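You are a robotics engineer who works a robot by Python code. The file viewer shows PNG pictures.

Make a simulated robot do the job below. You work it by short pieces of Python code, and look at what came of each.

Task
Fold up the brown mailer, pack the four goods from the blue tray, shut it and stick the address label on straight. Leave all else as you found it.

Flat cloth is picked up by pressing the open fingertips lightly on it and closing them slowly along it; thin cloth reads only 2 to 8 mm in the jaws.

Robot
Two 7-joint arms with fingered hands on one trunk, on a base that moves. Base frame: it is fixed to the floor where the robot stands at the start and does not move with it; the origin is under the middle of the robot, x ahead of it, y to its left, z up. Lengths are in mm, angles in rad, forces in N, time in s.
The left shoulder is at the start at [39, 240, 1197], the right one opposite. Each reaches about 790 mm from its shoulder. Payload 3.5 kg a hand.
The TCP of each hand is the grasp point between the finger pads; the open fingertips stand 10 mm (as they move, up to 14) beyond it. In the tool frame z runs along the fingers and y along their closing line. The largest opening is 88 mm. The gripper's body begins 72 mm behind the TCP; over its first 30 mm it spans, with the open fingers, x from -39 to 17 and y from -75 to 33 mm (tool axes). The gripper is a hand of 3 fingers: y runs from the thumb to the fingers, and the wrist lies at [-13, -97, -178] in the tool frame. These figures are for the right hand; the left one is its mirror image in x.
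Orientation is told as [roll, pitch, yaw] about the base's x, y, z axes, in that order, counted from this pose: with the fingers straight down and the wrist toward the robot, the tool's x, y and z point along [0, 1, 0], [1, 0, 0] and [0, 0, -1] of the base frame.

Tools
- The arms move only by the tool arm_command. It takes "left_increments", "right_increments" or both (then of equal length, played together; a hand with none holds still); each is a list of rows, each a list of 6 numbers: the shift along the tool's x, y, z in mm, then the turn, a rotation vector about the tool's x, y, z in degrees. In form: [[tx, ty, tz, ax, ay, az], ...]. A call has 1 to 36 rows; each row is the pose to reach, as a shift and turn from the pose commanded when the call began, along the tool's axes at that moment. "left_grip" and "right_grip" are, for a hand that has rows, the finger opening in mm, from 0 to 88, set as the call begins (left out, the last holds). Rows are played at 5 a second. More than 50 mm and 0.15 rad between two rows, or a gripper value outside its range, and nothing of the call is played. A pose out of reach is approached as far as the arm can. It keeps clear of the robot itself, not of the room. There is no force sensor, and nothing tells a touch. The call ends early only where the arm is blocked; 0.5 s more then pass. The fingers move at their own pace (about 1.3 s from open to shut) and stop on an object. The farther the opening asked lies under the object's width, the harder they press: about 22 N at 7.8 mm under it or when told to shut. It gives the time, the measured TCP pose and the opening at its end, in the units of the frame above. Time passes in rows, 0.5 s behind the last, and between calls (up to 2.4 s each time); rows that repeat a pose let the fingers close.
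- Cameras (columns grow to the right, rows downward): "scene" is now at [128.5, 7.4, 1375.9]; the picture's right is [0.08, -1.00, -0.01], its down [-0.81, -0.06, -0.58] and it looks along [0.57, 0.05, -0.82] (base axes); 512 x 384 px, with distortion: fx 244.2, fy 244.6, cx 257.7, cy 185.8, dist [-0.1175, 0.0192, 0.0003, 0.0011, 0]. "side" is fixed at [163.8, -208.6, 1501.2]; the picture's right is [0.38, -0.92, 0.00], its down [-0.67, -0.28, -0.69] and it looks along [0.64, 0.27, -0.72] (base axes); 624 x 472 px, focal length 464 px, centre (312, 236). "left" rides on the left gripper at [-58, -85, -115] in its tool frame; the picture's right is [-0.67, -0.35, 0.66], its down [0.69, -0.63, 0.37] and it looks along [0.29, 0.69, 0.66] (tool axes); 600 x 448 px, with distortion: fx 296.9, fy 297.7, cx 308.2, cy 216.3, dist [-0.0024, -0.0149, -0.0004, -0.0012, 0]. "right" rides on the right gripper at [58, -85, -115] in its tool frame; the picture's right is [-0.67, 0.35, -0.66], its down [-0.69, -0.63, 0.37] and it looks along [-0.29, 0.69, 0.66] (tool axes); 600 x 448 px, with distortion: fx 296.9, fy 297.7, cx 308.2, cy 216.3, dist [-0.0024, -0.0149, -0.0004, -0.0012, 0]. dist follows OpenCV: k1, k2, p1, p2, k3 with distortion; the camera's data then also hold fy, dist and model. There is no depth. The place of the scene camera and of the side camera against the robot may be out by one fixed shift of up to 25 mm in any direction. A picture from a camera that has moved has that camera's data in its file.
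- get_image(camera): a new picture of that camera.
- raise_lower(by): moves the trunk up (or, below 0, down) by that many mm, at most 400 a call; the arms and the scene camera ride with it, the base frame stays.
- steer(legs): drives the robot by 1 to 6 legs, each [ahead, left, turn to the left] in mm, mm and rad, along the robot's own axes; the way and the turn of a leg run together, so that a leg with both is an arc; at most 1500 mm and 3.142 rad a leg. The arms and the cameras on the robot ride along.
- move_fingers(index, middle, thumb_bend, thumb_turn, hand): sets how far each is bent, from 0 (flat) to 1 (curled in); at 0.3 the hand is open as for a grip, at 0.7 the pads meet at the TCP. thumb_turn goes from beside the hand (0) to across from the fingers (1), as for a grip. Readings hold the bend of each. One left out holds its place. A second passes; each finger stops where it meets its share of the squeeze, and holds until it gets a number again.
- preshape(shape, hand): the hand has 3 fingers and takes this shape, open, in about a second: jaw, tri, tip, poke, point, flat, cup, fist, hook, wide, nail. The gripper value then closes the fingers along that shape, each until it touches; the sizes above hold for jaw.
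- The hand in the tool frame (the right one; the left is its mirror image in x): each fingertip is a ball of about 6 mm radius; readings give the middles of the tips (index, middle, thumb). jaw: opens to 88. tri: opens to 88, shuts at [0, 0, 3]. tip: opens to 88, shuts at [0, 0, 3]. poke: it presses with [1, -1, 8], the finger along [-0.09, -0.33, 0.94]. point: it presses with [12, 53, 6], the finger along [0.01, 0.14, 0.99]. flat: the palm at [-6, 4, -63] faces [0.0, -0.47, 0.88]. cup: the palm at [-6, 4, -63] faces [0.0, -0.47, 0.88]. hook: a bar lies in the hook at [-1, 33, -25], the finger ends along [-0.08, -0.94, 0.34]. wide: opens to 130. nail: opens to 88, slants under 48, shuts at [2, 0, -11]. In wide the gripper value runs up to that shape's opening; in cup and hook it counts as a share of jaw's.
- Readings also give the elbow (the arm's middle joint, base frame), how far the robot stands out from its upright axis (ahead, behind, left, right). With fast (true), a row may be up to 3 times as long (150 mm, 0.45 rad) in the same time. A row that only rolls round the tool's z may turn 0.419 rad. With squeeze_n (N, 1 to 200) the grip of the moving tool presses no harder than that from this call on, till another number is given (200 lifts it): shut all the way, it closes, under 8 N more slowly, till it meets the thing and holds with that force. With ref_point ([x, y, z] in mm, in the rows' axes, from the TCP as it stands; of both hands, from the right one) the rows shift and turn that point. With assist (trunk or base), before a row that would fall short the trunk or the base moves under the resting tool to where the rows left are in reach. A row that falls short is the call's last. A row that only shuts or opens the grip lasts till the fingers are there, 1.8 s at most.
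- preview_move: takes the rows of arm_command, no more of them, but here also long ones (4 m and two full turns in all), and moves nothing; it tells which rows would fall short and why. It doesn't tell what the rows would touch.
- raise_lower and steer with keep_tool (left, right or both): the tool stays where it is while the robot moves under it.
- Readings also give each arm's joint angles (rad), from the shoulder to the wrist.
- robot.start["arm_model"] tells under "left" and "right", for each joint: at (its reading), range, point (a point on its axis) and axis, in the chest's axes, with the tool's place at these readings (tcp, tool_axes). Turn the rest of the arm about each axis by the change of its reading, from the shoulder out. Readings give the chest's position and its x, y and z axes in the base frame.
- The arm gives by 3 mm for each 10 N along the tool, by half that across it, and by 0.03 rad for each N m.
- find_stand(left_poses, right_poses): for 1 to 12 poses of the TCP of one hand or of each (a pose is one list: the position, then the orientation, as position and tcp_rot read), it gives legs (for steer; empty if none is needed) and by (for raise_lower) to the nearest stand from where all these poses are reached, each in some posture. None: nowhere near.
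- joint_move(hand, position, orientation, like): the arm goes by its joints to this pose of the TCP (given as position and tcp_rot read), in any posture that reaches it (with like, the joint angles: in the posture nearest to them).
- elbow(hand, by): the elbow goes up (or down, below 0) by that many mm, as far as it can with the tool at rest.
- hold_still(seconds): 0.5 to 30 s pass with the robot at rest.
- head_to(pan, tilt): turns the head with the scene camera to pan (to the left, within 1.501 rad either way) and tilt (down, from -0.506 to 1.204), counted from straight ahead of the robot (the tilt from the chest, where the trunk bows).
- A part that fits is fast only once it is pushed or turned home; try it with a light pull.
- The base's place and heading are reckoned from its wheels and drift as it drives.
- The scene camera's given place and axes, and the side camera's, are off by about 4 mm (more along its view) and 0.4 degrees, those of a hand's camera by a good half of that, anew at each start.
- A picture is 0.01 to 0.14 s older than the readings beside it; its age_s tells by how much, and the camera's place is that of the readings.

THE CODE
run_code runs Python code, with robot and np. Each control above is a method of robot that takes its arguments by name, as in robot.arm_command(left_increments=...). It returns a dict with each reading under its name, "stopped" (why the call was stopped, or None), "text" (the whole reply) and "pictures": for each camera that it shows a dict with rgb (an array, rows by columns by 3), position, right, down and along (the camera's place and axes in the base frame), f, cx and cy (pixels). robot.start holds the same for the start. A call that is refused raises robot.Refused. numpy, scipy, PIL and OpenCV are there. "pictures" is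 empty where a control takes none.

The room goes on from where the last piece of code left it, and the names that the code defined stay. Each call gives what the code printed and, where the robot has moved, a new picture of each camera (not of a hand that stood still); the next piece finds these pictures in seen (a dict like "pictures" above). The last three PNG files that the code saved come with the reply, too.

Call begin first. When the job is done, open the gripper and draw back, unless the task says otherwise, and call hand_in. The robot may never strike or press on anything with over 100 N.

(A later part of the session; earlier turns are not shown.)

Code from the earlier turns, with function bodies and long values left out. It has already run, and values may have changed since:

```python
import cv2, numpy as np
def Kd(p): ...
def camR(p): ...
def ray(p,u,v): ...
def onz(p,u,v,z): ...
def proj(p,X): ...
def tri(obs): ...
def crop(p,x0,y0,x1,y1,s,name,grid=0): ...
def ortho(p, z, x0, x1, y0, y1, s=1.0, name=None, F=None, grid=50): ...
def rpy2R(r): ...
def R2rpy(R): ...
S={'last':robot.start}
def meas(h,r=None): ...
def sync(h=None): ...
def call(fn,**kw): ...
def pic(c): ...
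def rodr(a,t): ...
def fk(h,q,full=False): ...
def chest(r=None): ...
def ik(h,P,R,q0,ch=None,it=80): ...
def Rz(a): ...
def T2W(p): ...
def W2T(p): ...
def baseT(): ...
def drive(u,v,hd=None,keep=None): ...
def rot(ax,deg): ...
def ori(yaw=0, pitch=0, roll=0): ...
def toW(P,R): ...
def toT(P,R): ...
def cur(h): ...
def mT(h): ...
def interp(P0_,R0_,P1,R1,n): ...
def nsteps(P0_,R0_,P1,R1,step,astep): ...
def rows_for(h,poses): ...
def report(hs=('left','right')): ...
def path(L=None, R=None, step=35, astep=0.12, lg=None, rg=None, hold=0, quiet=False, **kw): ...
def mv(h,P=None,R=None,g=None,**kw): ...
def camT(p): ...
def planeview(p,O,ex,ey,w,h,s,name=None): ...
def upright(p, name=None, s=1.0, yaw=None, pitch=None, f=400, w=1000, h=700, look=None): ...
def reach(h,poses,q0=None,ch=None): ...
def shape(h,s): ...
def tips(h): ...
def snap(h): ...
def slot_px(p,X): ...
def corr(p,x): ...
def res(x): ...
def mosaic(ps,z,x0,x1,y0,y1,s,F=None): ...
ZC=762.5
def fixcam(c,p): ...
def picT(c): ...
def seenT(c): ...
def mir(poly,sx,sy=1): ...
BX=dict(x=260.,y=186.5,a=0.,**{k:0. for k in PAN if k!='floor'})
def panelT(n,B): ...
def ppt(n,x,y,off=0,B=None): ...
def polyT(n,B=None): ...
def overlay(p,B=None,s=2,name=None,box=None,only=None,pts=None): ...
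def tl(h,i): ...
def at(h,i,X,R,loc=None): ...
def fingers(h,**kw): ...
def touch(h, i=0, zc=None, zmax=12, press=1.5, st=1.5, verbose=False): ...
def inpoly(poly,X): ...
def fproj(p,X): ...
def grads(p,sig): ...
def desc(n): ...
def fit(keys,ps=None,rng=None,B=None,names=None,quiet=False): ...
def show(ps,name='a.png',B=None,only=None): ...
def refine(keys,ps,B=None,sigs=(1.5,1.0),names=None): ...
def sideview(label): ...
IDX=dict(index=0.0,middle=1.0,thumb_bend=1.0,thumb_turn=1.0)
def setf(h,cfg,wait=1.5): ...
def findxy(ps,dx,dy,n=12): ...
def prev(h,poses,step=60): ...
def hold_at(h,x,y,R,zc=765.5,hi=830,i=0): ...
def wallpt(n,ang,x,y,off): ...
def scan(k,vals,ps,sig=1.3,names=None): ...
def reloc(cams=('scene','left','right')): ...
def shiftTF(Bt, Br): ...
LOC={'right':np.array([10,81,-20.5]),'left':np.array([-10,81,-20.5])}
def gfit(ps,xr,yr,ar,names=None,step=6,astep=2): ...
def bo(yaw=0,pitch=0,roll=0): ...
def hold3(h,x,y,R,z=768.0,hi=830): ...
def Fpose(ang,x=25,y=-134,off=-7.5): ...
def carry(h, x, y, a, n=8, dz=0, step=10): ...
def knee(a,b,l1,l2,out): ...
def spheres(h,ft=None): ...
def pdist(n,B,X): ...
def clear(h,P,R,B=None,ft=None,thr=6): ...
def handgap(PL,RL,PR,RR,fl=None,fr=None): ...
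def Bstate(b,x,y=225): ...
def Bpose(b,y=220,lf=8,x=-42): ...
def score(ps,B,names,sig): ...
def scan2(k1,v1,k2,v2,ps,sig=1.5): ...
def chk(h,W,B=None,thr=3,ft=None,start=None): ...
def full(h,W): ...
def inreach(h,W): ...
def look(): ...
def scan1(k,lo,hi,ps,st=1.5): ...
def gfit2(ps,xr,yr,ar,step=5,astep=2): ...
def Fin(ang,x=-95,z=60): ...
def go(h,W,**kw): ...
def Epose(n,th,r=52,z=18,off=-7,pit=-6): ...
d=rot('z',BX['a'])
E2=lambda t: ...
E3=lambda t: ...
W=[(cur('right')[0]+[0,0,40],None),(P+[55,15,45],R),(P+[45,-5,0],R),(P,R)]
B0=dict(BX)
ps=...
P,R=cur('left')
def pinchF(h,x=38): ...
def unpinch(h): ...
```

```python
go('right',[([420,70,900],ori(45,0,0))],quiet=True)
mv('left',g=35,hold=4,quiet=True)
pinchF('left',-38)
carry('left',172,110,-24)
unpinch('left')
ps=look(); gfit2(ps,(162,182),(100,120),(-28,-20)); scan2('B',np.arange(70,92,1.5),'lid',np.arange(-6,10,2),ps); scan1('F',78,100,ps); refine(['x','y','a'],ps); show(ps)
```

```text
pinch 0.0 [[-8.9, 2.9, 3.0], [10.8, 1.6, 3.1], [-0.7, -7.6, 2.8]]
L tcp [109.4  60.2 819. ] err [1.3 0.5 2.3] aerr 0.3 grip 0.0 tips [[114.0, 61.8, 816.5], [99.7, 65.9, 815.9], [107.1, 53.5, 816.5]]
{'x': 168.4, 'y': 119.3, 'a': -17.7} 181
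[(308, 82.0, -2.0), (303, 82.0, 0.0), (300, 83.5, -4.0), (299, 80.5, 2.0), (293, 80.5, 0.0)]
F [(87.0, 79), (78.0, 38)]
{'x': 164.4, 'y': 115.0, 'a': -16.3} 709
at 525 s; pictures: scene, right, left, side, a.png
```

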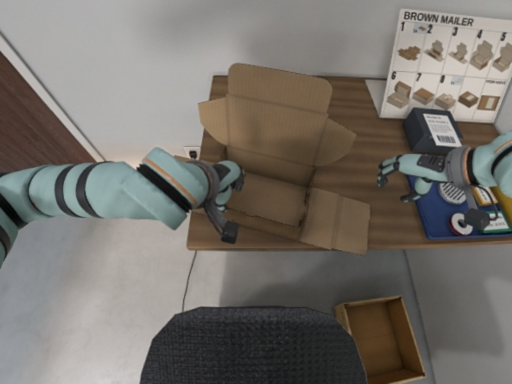

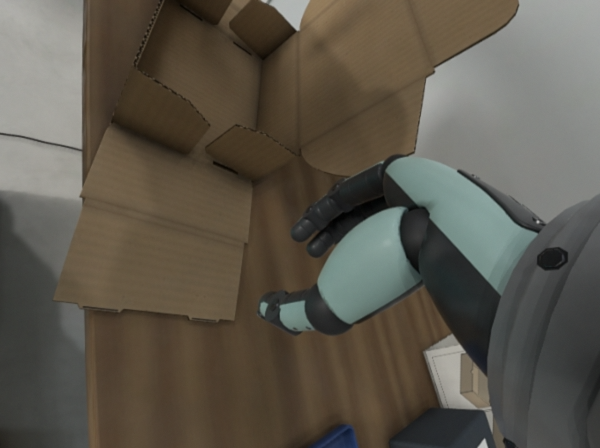

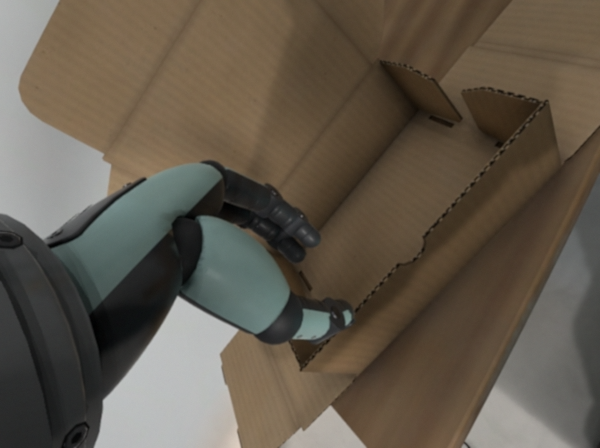

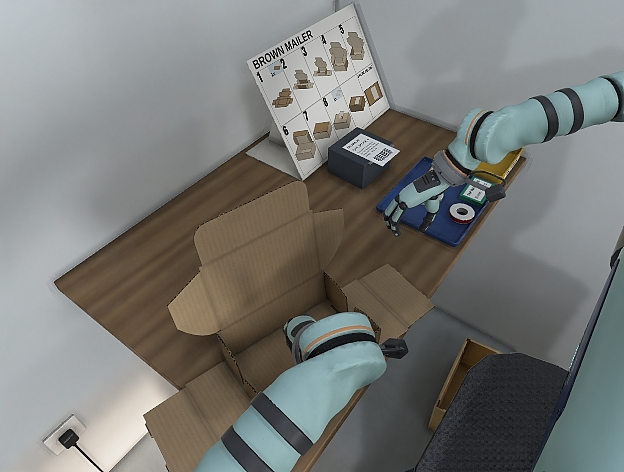

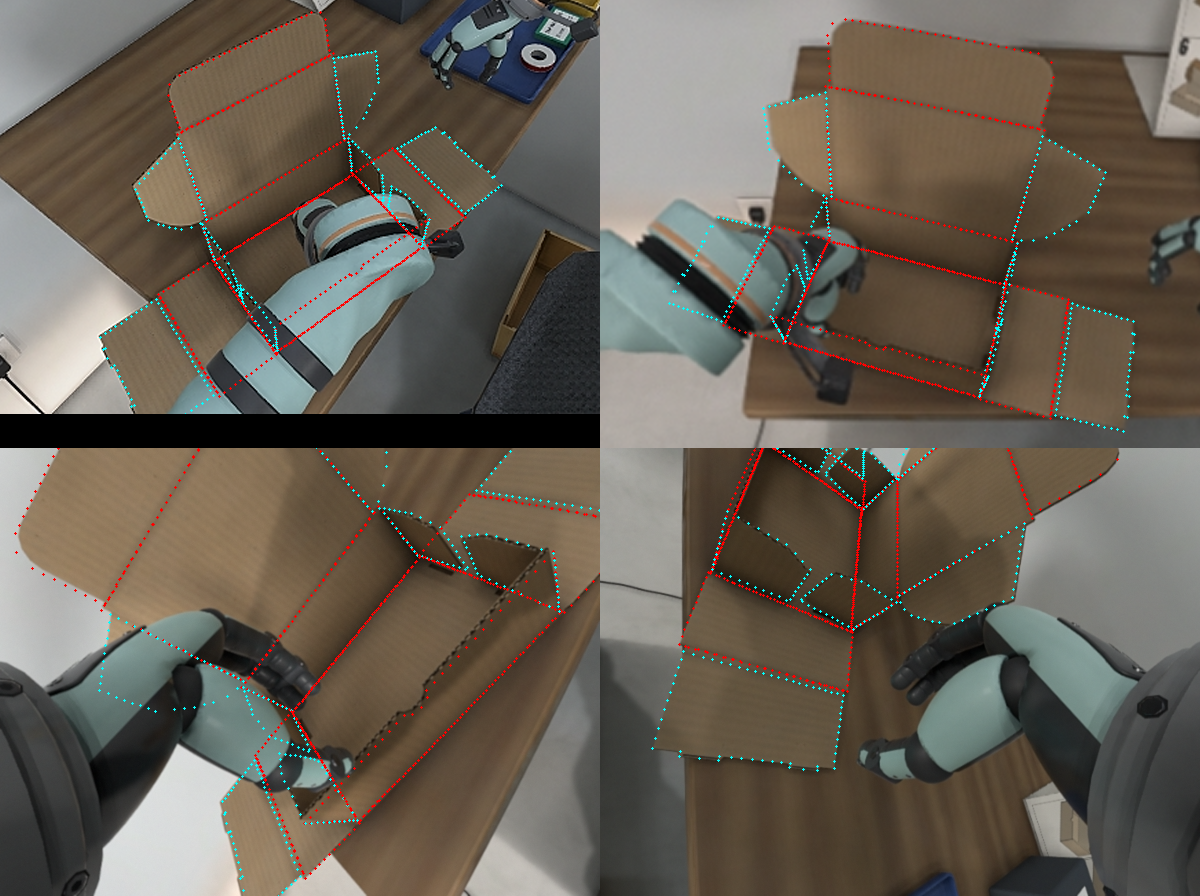

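```python
BX['F']=89
pinchF('left',35)
carry('left',BX['x']+4,BX['y']-22,BX['a'],n=3)
unpinch('left')
setf('right',IDX)
ps=look(); gfit2(ps,(160,176),(86,106),(-22,-14),step=4); scan2('B',np.arange(70,92,1.5),'lid',np.arange(-6,10,2),ps); scan1('F',78,100,ps); refine(['x','y','a'],ps); show(ps)
print(ppt('IR',263,-66),ppt('IR',250,-48),ppt('floor',111,-71))
```

```text
pinch 0.0 [[-5.5, 2.0, 3.2], [9.0, 1.6, 2.7], [-1.3, -7.5, 1.9]]
L tcp [184.3  15.6 817.6] err [2.5 1.5 0.9] aerr 0.3 grip 0.0 tips [[190.2, 16.0, 814.4], [176.1, 19.7, 814.9], [183.5, 8.1, 815.7]]
right [0.0, 0.95, 1.0, 0.93] [[10.3, 81.2, -20.5], [-8.0, -12.9, -41.0], [9.8, 30.5, -28.6]]
{'x': 169.1, 'y': 90.7, 'a': -16.3} 291
[(474, 77.5, 4.0), (459, 76.0, 6.0), (452, 79.0, 2.0), (425, 74.5, 8.0), (419, 77.5, 6.0)]
F [(88.5, 84)]
{'x': 169.0, 'y': 90.7, 'a': -16.3} 794
[402.8 -46.6 761.7] [395.4 -25.7 761.7] [255.5  -8.7 761.7]
at 538 s; pictures: scene, left, side, a.png
```

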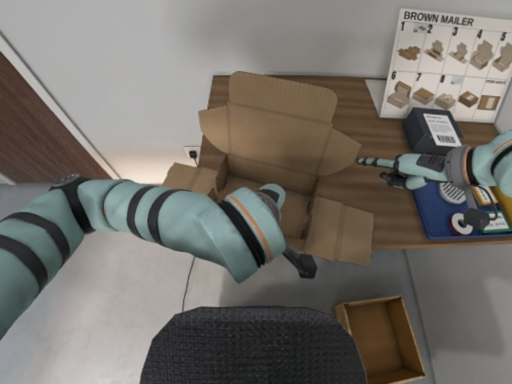

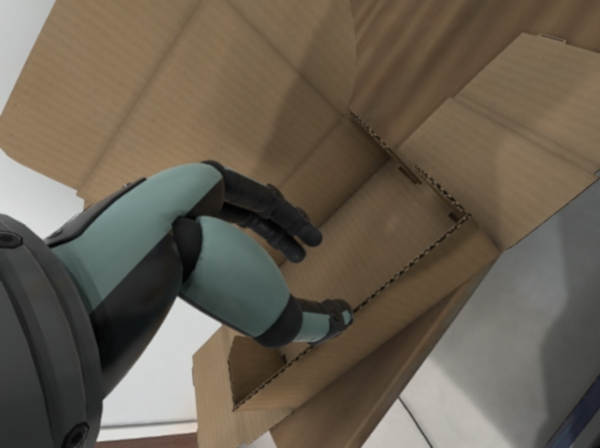

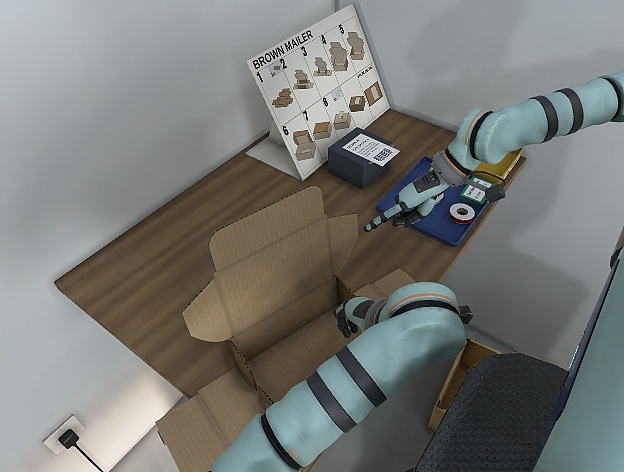

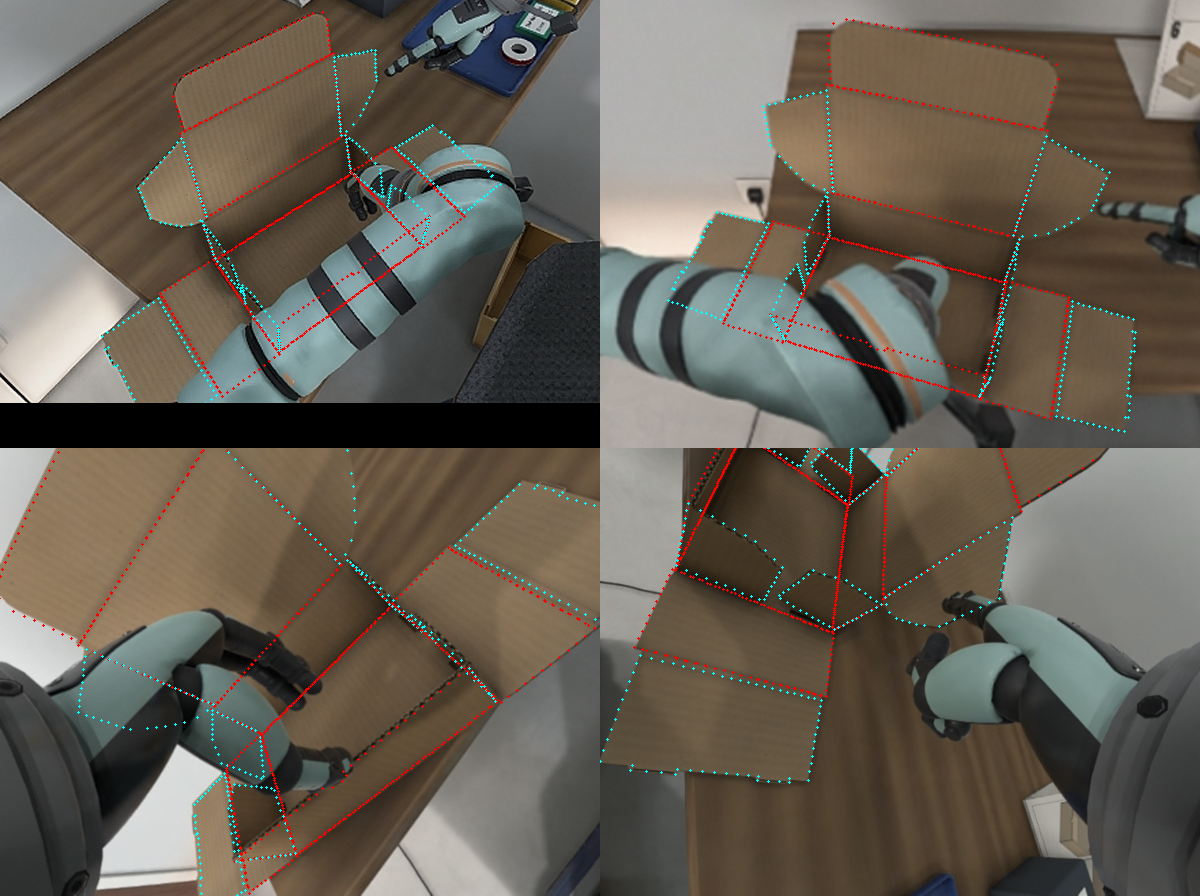

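```python
RH=bo(-75,0,0); a=ppt('floor',-42,-8)
go('left',[([a[0],a[1],890],bo(-40,0,0)),([a[0],a[1],870],RH)],lg=46,quiet=True)
go('left',[([a[0],a[1],782],RH)],quiet=True)
path(L=[([a[0],a[1],763],RH)],step=4)
def Spose(sd,phi,psi,d=48,y=None,off=-7,pit=None,yaw=None):
    s=-1 if sd=='L' else 1; h='left' if s<0 else 'right'
    B={**BX,'S'+sd:phi,'T'+sd:psi/2,'I'+sd:psi/2}; tot=phi+psi
    if y is None: y=np.interp(tot,[15,110],[-48,-8]) if s>0 else -8
    X=ppt('I'+sd,s*(191+d),y,off,B)
    if pit is None: pit=np.interp(tot,[0,40,90,130,180,215],[46,46,35,10,-22,-35])
    if yaw is None: yaw=np.interp(tot,[0,30,100],[58,62,85])
    return at(h,0,X,bo(s*yaw,pit,0),LOC[h]),B
(P,R),_=Spose('R',0,0,off=-15)
W=[([470,-10,860],ori(42,25,0)),(P+[35,-45,60],R),(P+[35,-45,0],R),(P,R)]
SA=[(0,0),(8,5),(16,10),(24,16),(32,22),(40,26)]
for f,p_ in SA+[(60,28),(90,28),(90,60),(90,110)]: q,B=Spose('R',f,p_); print(f,p_,clear('right',*q,B),handgap(*mT('left'),*q))
print(inreach('right',W+[Spose('R',f,p_)[0] for f,p_ in SA+[(60,28),(90,28),(90,60),(90,110)]]))
go('right',W,quiet=True)
path(R=[Spose('R',f,p_)[0] for f,p_ in SA],step=9)
ps=look(); refine(['x','y','a'],ps,names=['floor','B','lid','SL','IL','tuck'])
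def scanS(sd,v1,v2,ps):
    nm=['S'+sd,'I'+sd]; sc=sorted([(round(score(ps,{**BX,'S'+sd:a,'T'+sd:b/2,'I'+sd:b/2},nm,1.5)),float(a),float(b)) for a in v1 for b in v2],reverse=True); print(sc[:5])
    BX['S'+sd]=sc[0][1]; BX['T'+sd]=BX['I'+sd]=sc[0][2]/2
scanS('R',np.arange(16,56,2),np.arange(0,64,3),ps); show(ps); print(tl('right',0))
```

```text
L tcp [128.9  96.1 772.7] err [2.4 1.3 9.7] aerr 0.4 grip 45.7 tips [[156.8, 91.2, 769.7], [157.4, 104.2, 769.8], [99.0, 97.2, 770.4]]
0 0 {'idx/IR': -4, 'idxtip/IR': 0} (236, 'idx', 'idxtip')
8 5 {'idx/IR': 0, 'idxtip/IR': 0} (232, 'idx', 'idxtip')
16 10 {'idx/IR': 3, 'idxtip/IR': 0} (226, 'idx', 'idxtip')
24 16 {'idx/IR': 6, 'idxtip/IR': 0} (217, 'idx', 'idxtip')
32 22 {'idxtip/IR': 0} (206, 'idx', 'idxtip')
40 26 {'idxtip/IR': 0} (194, 'idx', 'idxtip')
60 28 {'idxtip/IR': 0} (162, 'idx', 'idxtip')
90 28 {'idxtip/IR': 0} (102, 'idx', 'idxtip')
90 60 {'idxtip/IR': 0} (75, 'idx', 'idxtip')
90 110 {'idxtip/IR': 0} (53, 'idx', 'idxtip')
True
R tcp [397.7 -10.4 786.5] err [ 0.4 -2.4 -0.1] aerr 0.5 grip 35.2 tips [[348.8, 1.8, 854.1], [432.2, -22.4, 819.0], [388.7, -16.3, 828.1]]
{'x': 170.7, 'y': 89.7, 'a': -16.9} 307
[(92, 44.0, 21.0), (89, 42.0, 24.0), (88, 42.0, 27.0), (87, 46.0, 18.0), (86, 44.0, 24.0)]
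[ 15.8  80.4 -20. ]
at 551 s; pictures: scene, right, left, side, a.png
```

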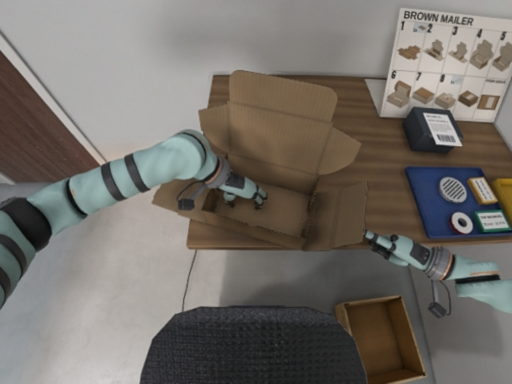

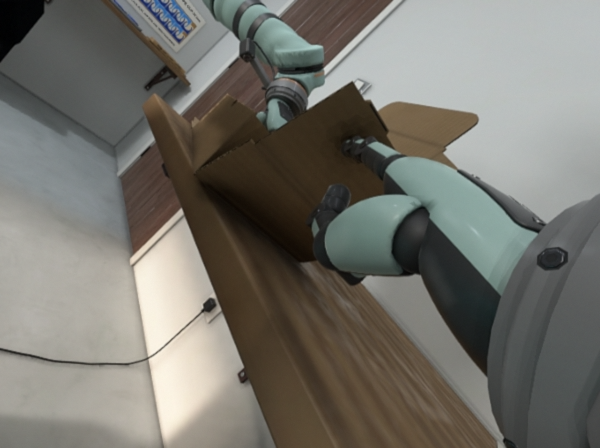

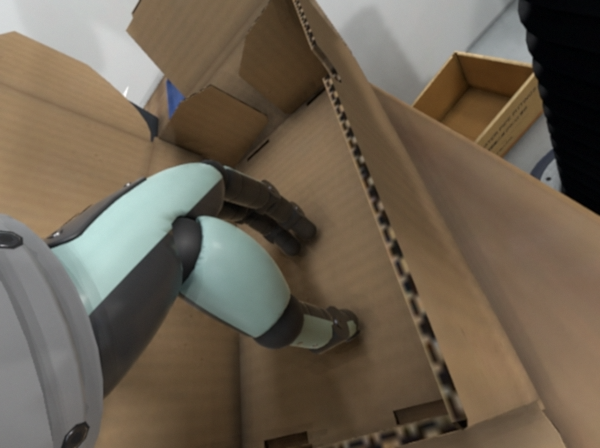

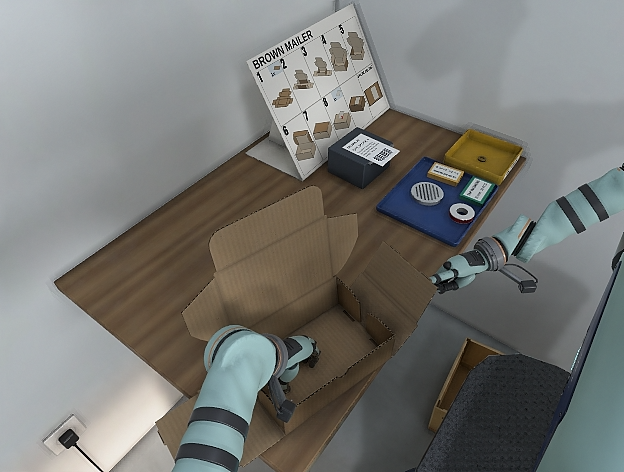

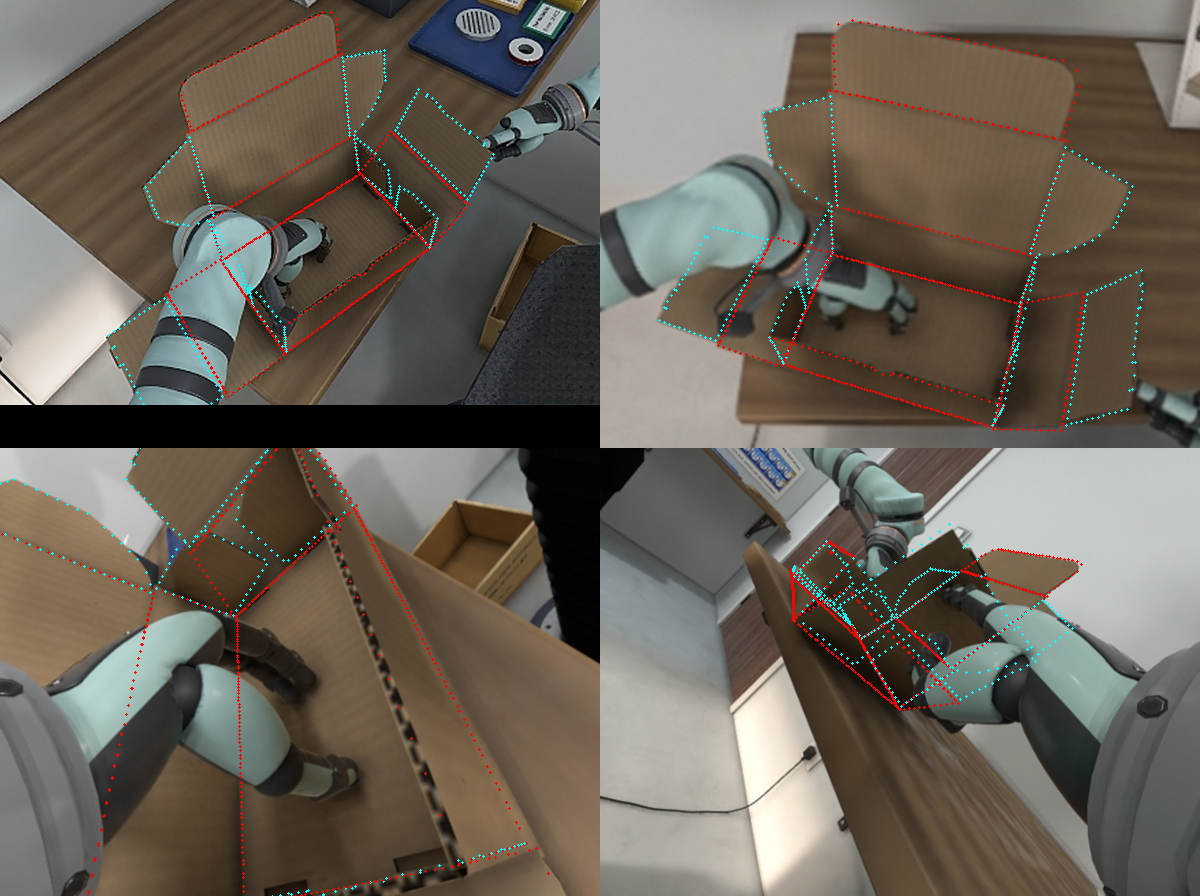

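```python
path(L=[(cur('left')[0]+[0,0,1.5],None)],quiet=True)
path(R=[Spose('R',f,p_)[0] for f,p_ in [(50,24),(60,24),(70,24),(80,24),(89,26),(90,38),(90,50),(90,62)]],step=9)
ps=look(); refine(['x','y','a'],ps,names=['floor','B','lid','SL','IL','tuck'])
scanS('R',np.arange(76,98,2),np.arange(36,84,3),ps); scan2('B',np.arange(70,92,1.5),'lid',np.arange(-6,10,2),ps); show(ps); print(tl('right',0))
```

```text
R tcp [313.9  38.1 855.6] err [-1.4 -2.3  1.1] aerr 0.6 grip 35.9 tips [[236.5, 64.7, 870.8], [319.6, 44.6, 903.7], [280.3, 40.9, 882.3]]
{'x': 169.4, 'y': 89.8, 'a': -16.9} 280
[(177, 90.0, 57.0), (174, 92.0, 54.0), (163, 88.0, 60.0), (161, 90.0, 54.0), (159, 90.0, 60.0)]
[(306, 77.5, 4.0), (306, 76.0, 6.0), (287, 74.5, 8.0), (281, 79.0, 2.0), (264, 80.5, -2.0)]
[  3.9  80.6 -20.2]
at 556 s; pictures: scene, right, side, a.png
```

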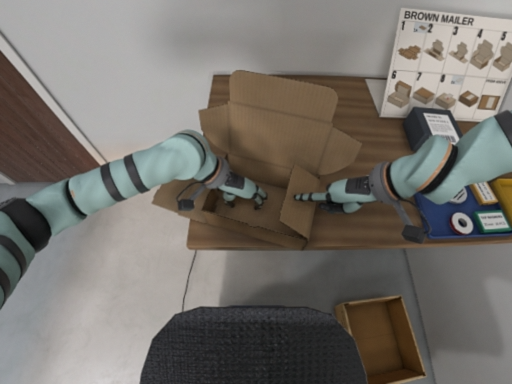

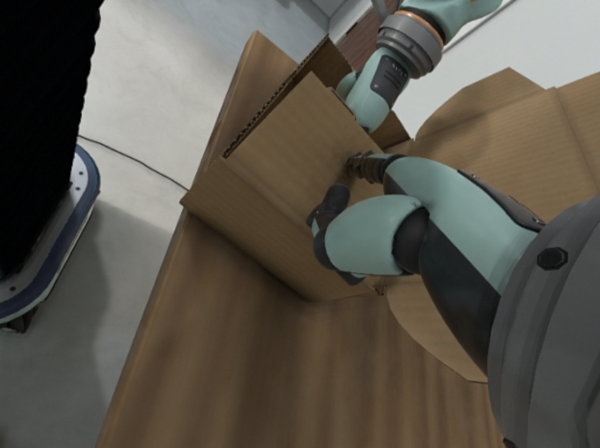

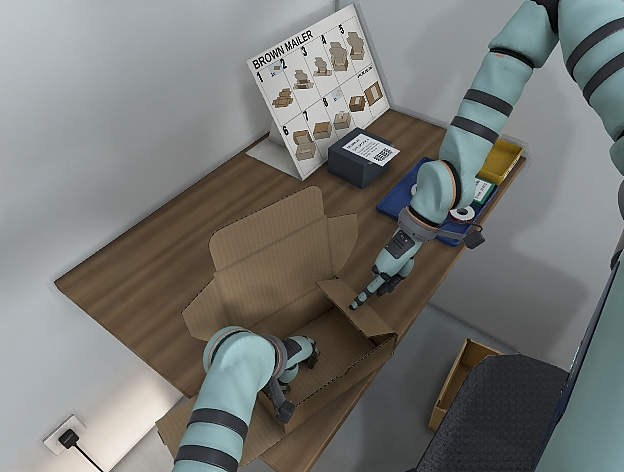

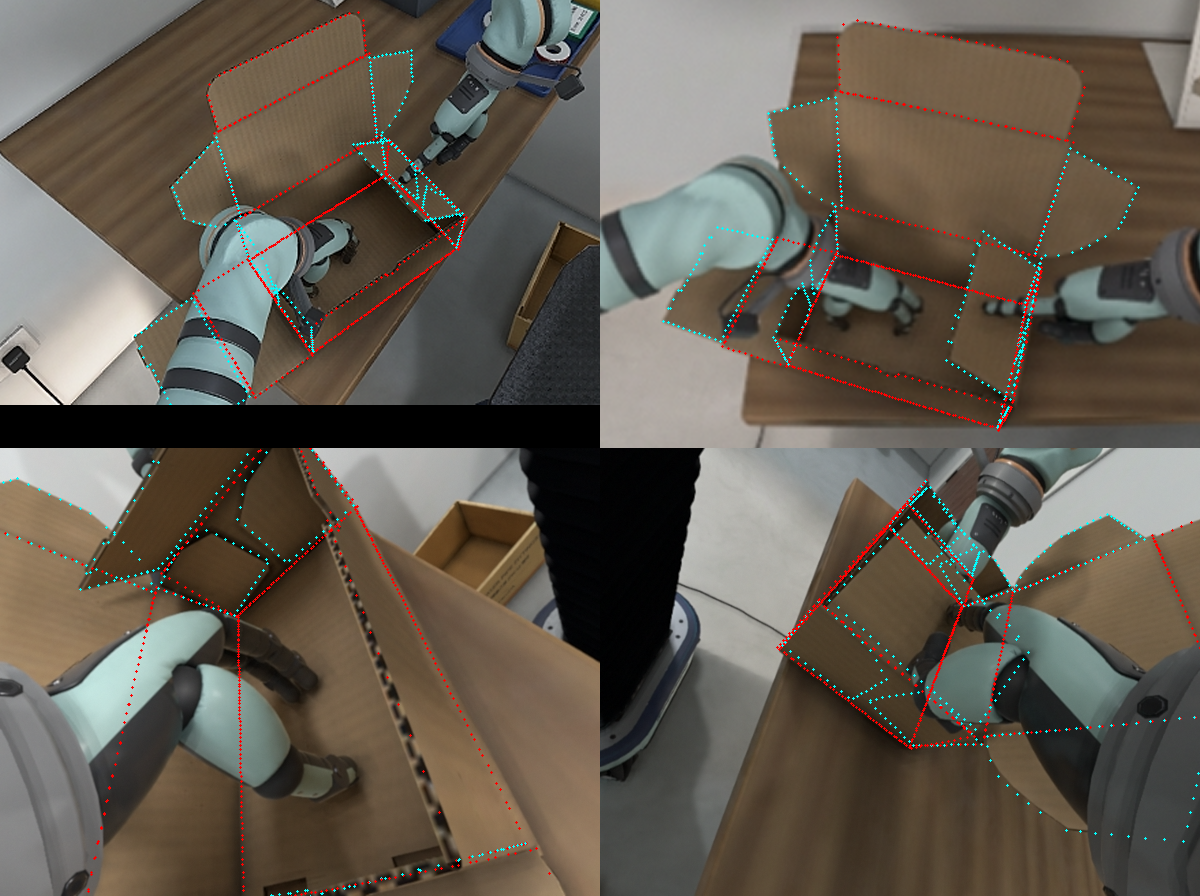

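```python
Wp=[Spose('R',90,p_,d=d_)[0] for p_,d_ in ((74,50),(86,52),(98,53),(110,54),(122,54))]
print(inreach('right',Wp))
path(R=Wp,step=8)
ps=look(); refine(['x','y','a'],ps,names=['floor','B','lid','SL','IL','tuck'])
scanS('R',np.arange(66,98,2),np.arange(95,146,3),ps); scan2('B',np.arange(70,92,1.5),'lid',np.arange(-6,10,2),ps); show(ps); print(tl('right',0))
crop(ps[2],0,0,360,230,3,'b.png');
```

```text
True
R tcp [297.2  43.4 845.9] err [-1.7 -2.   1.8] aerr 0.5 grip 37.6 tips [[215.3, 60.8, 819.7], [280.4, 59.2, 889.0], [255.4, 49.9, 853.0]]
{'x': 168.8, 'y': 86.3, 'a': -18.0} 181
[(51, 90.0, 119.0), (51, 90.0, 113.0), (48, 90.0, 110.0), (46, 90.0, 116.0), (45, 88.0, 113.0)]
[(190, 76.0, 8.0), (178, 77.5, 6.0), (165, 79.0, 4.0), (156, 76.0, 6.0), (154, 77.5, 8.0)]
[ 14.9  83.2 -23.6]
at 559 s; pictures: scene, right, side, a.png, b.png
```

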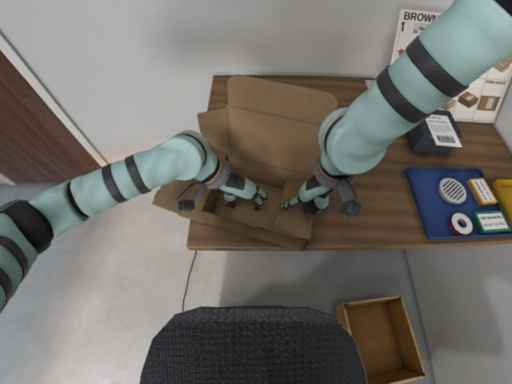

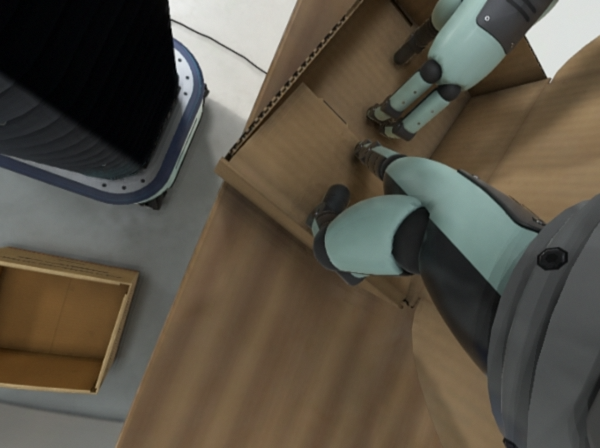

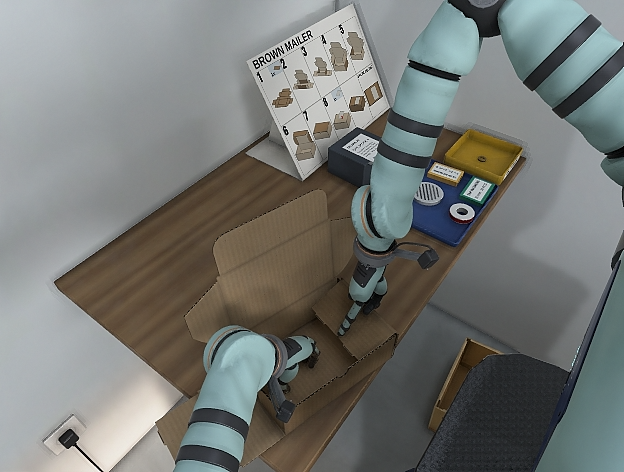

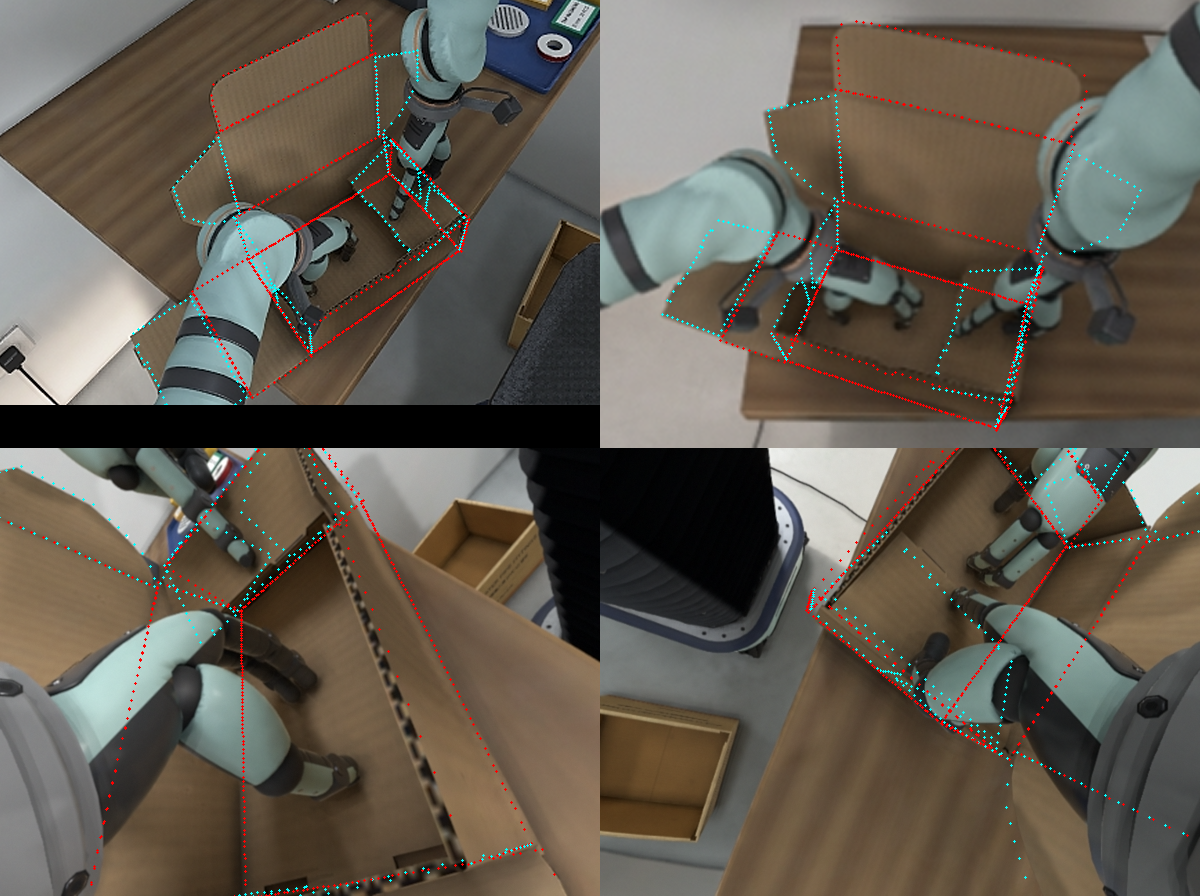

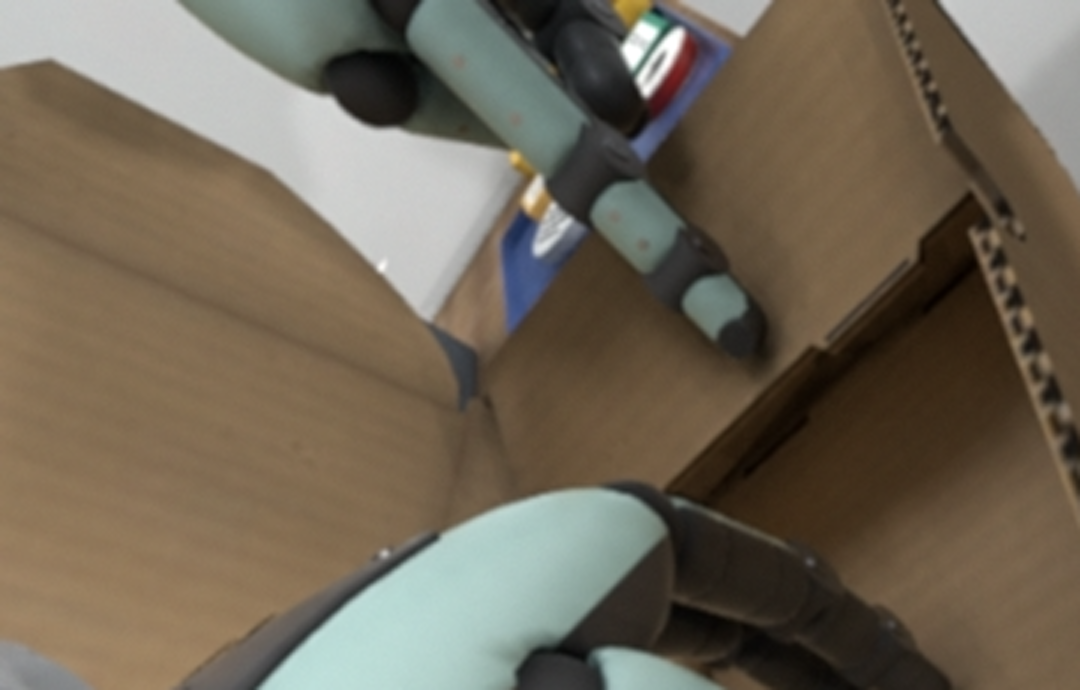

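```python
BX.update(x=169.4,y=89.8,a=-16.9,B=84,lid=2,SR=89,TR=58,IR=58)
def inB(X): return (np.array(X)-[BX['x'],BX['y'],ZC-0.8])@rot('z',BX['a'])
def frB(X): return np.array(X,float)@rot('z',BX['a']).T+[BX['x'],BX['y'],ZC-0.8]
print(inB(tips('right')))
setf('right',dict(thumb_bend=0.8,thumb_turn=1.0),1.5)
print(inB(tips('right')))
ps=look(); refine(['x','y','a'],ps); show(ps)
```

```text
[[ 52.4 -14.4  58. ]
 [115.2   3.  127.3]
 [ 93.9 -13.2  91.3]]
right [0.0, 1.0, 0.86, 0.97] [[5.8, 83.8, -24.0], [-8.2, -5.8, -47.8], [4.5, 12.1, -8.1]]
[[ 51.6  -5.9  56.9]
 [114.2   2.6 126.2]
 [120.1 -10.6  83.2]]
{'x': 170.3, 'y': 92.1, 'a': -16.3} 423
at 563 s; pictures: scene, right, side, a.png
```

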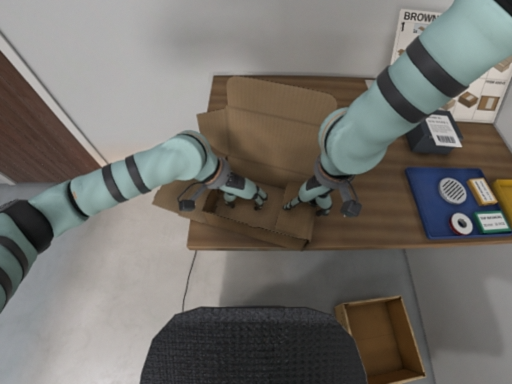

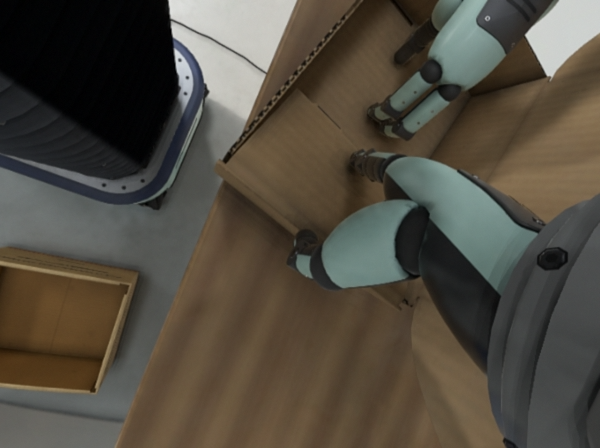

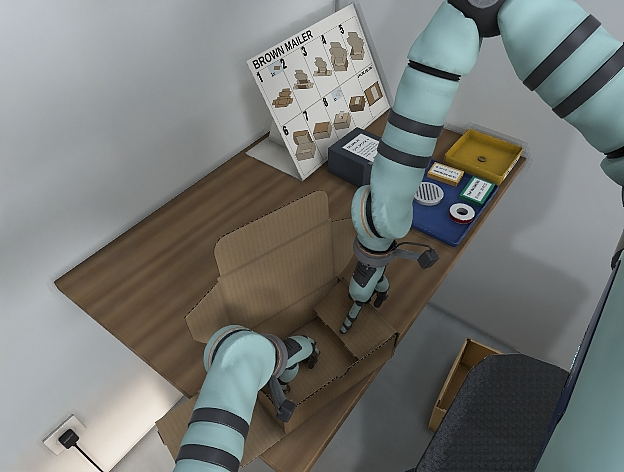

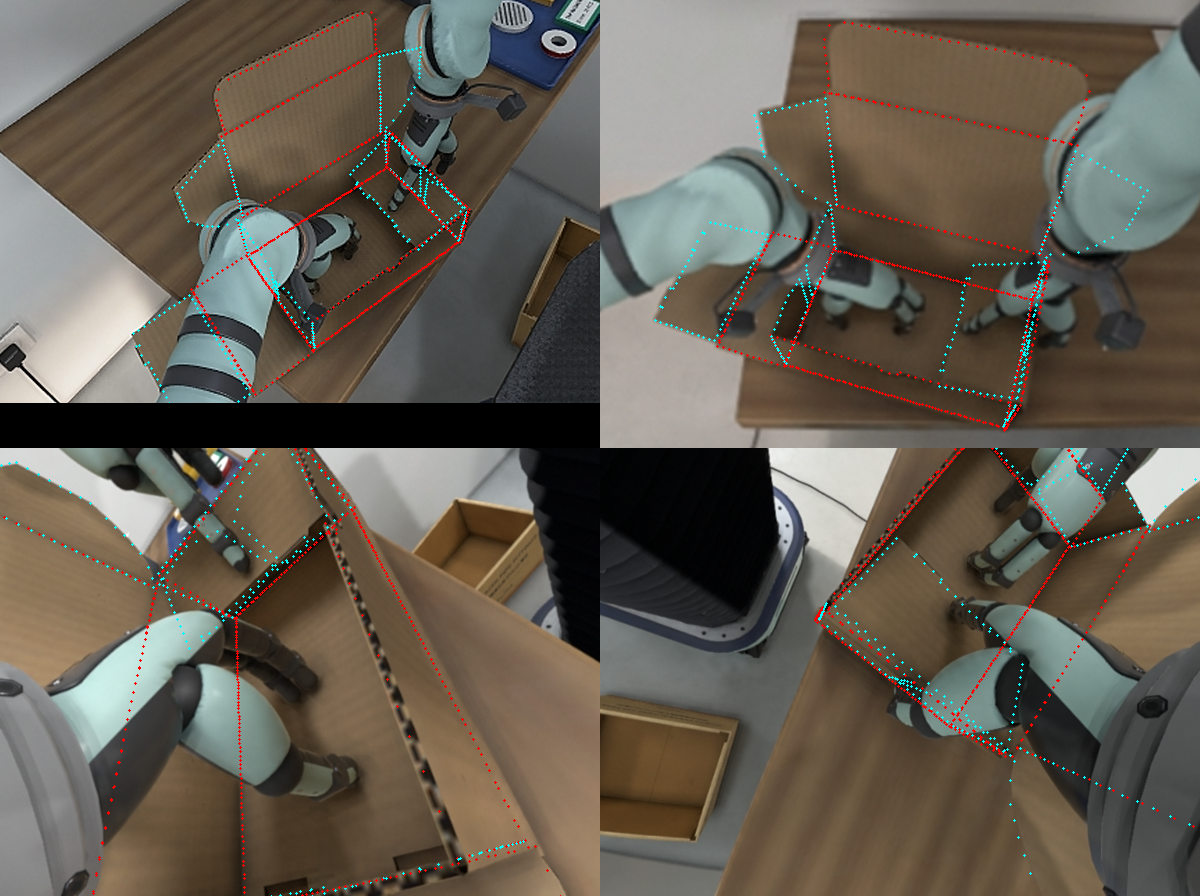

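```python
BX.update(x=169.8,y=90.8,a=-16.6)
P,R=cur('right'); loc=tl('right',0); X=P+R@loc; d=rot('z',BX['a'])
Wp=[at('right',0,X+d@[1.5*k,0,0],bo(86,p_,0),loc) for k,p_ in enumerate((-26,-18,-10))]
print(chk('right',Wp,thr=3)); assert inreach('right',Wp)
path(R=Wp,step=8,quiet=True); print(inB(tips('right')))
setf('right',dict(index=0.15),0.5); print(inB(tips('right')))
dx=118.0-inB(tips('right')[2])[0]
path(R=[(cur('right')[0]+d@[dx,0,-3],None)],step=4,quiet=True); print(inB(tips('right')))
setf('right',dict(index=0.32),0.5); print(inB(tips('right')))
ps=look(); scanS('R',np.arange(76,98,2),np.arange(125,176,3),ps); show(ps)
```

```text
{'idxtip/IR': -5, 'mid/SR': -4, 'mid/TR': -4, 'mid/IR': -2, 'idx/IR': 2}
[[ 56.1 -16.6  66.4]
 [139.3   1.1 107.4]
 [128.9 -10.1  62.9]]
right [0.09, 1.0, 0.83, 0.98] [[2.6, 70.5, -10.5], [-7.7, -7.3, -48.4], [3.9, 10.8, -7.8]]
[[ 68.6  -6.   58.4]
 [140.8  -1.  106.9]
 [127.9 -11.3  64.1]]
[[ 63.2  -4.8  52. ]
 [130.7   0.4 107.5]
 [122.4  -9.3  59.9]]
right [0.18, 1.0, 0.83, 0.96] [[3.6, 62.1, -4.0], [-7.7, -8.4, -52.1], [4.0, 9.1, -5.5]]
[[ 67.2  -5.9  49.4]
 [130.4   0.6 107.6]
 [119.3  -9.8  58.7]]
[(83, 86.0, 173.0), (80, 86.0, 134.0), (78, 86.0, 170.0), (78, 86.0, 131.0), (77, 86.0, 125.0)]
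at 569 s; pictures: scene, right, side, a.png
```

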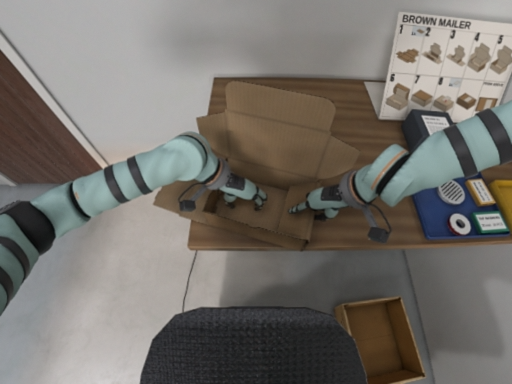

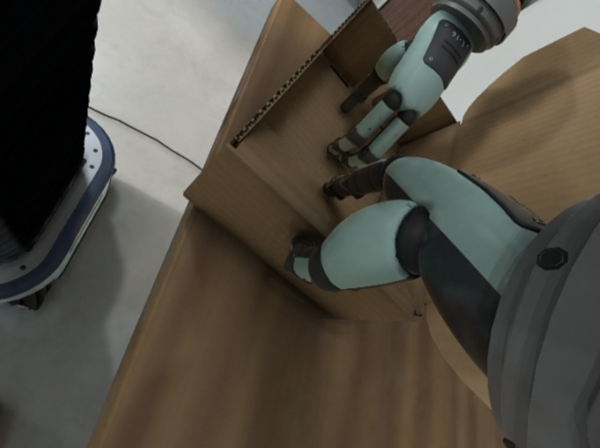

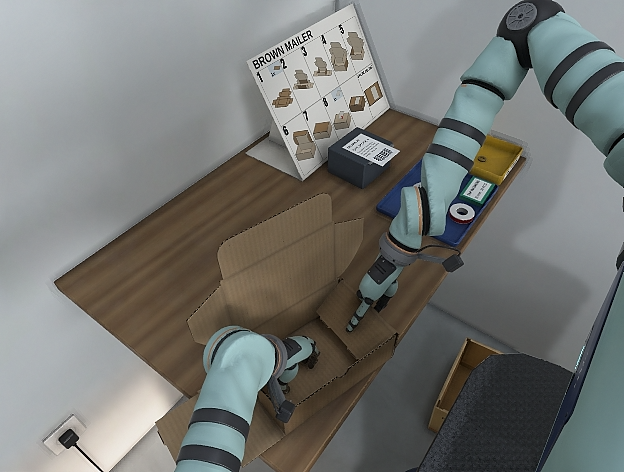

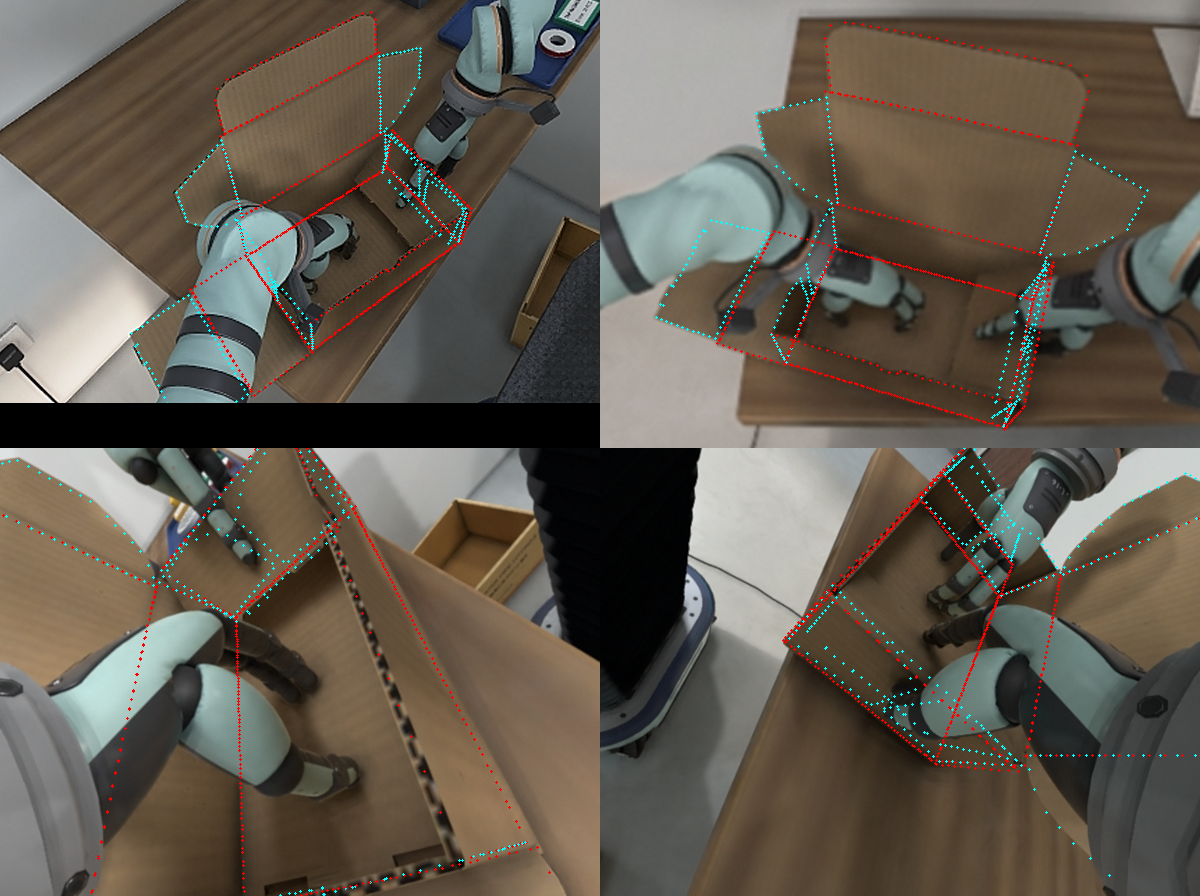

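```python
BX.update(SR=88,TR=65,IR=65)
print(S['last']['right_bend'],inB(tips('right')))
path(R=[(cur('right')[0]+[0,0,-6],None)],squeeze_n=200,quiet=True)
setf('right',dict(index=0.4),1.0); print(inB(tips('right')))
ps=look(); scanS('R',np.arange(80,96,2),np.arange(125,176,3),ps); show(ps); report(['right'])
```

```text
[0.18, 1.0, 0.83, 0.96] [[ 67.2  -5.9  49.4]
 [130.4   0.6 107.6]
 [119.3  -9.8  58.7]]
right [0.26, 1.0, 0.83, 0.96] [[5.2, 53.9, 0.0], [-7.2, -8.2, -52.2], [4.9, 8.2, -5.5]]
[[ 75.6  -8.9  46.4]
 [130.1  -1.1 107.3]
 [120.  -11.5  58.4]]
[(79, 88.0, 125.0), (77, 88.0, 128.0), (73, 90.0, 137.0), (73, 88.0, 140.0), (72, 90.0, 140.0)]
R tcp [291.6  47.2 816. ] err [-4.9 -0.6 16.8] aerr 2.2 grip 31.1 tips [[239.8, 60.7, 808.1], [294.2, 52.6, 869.0], [281.5, 45.5, 820.1]]
at 572 s; pictures: scene, right, side, a.png
```

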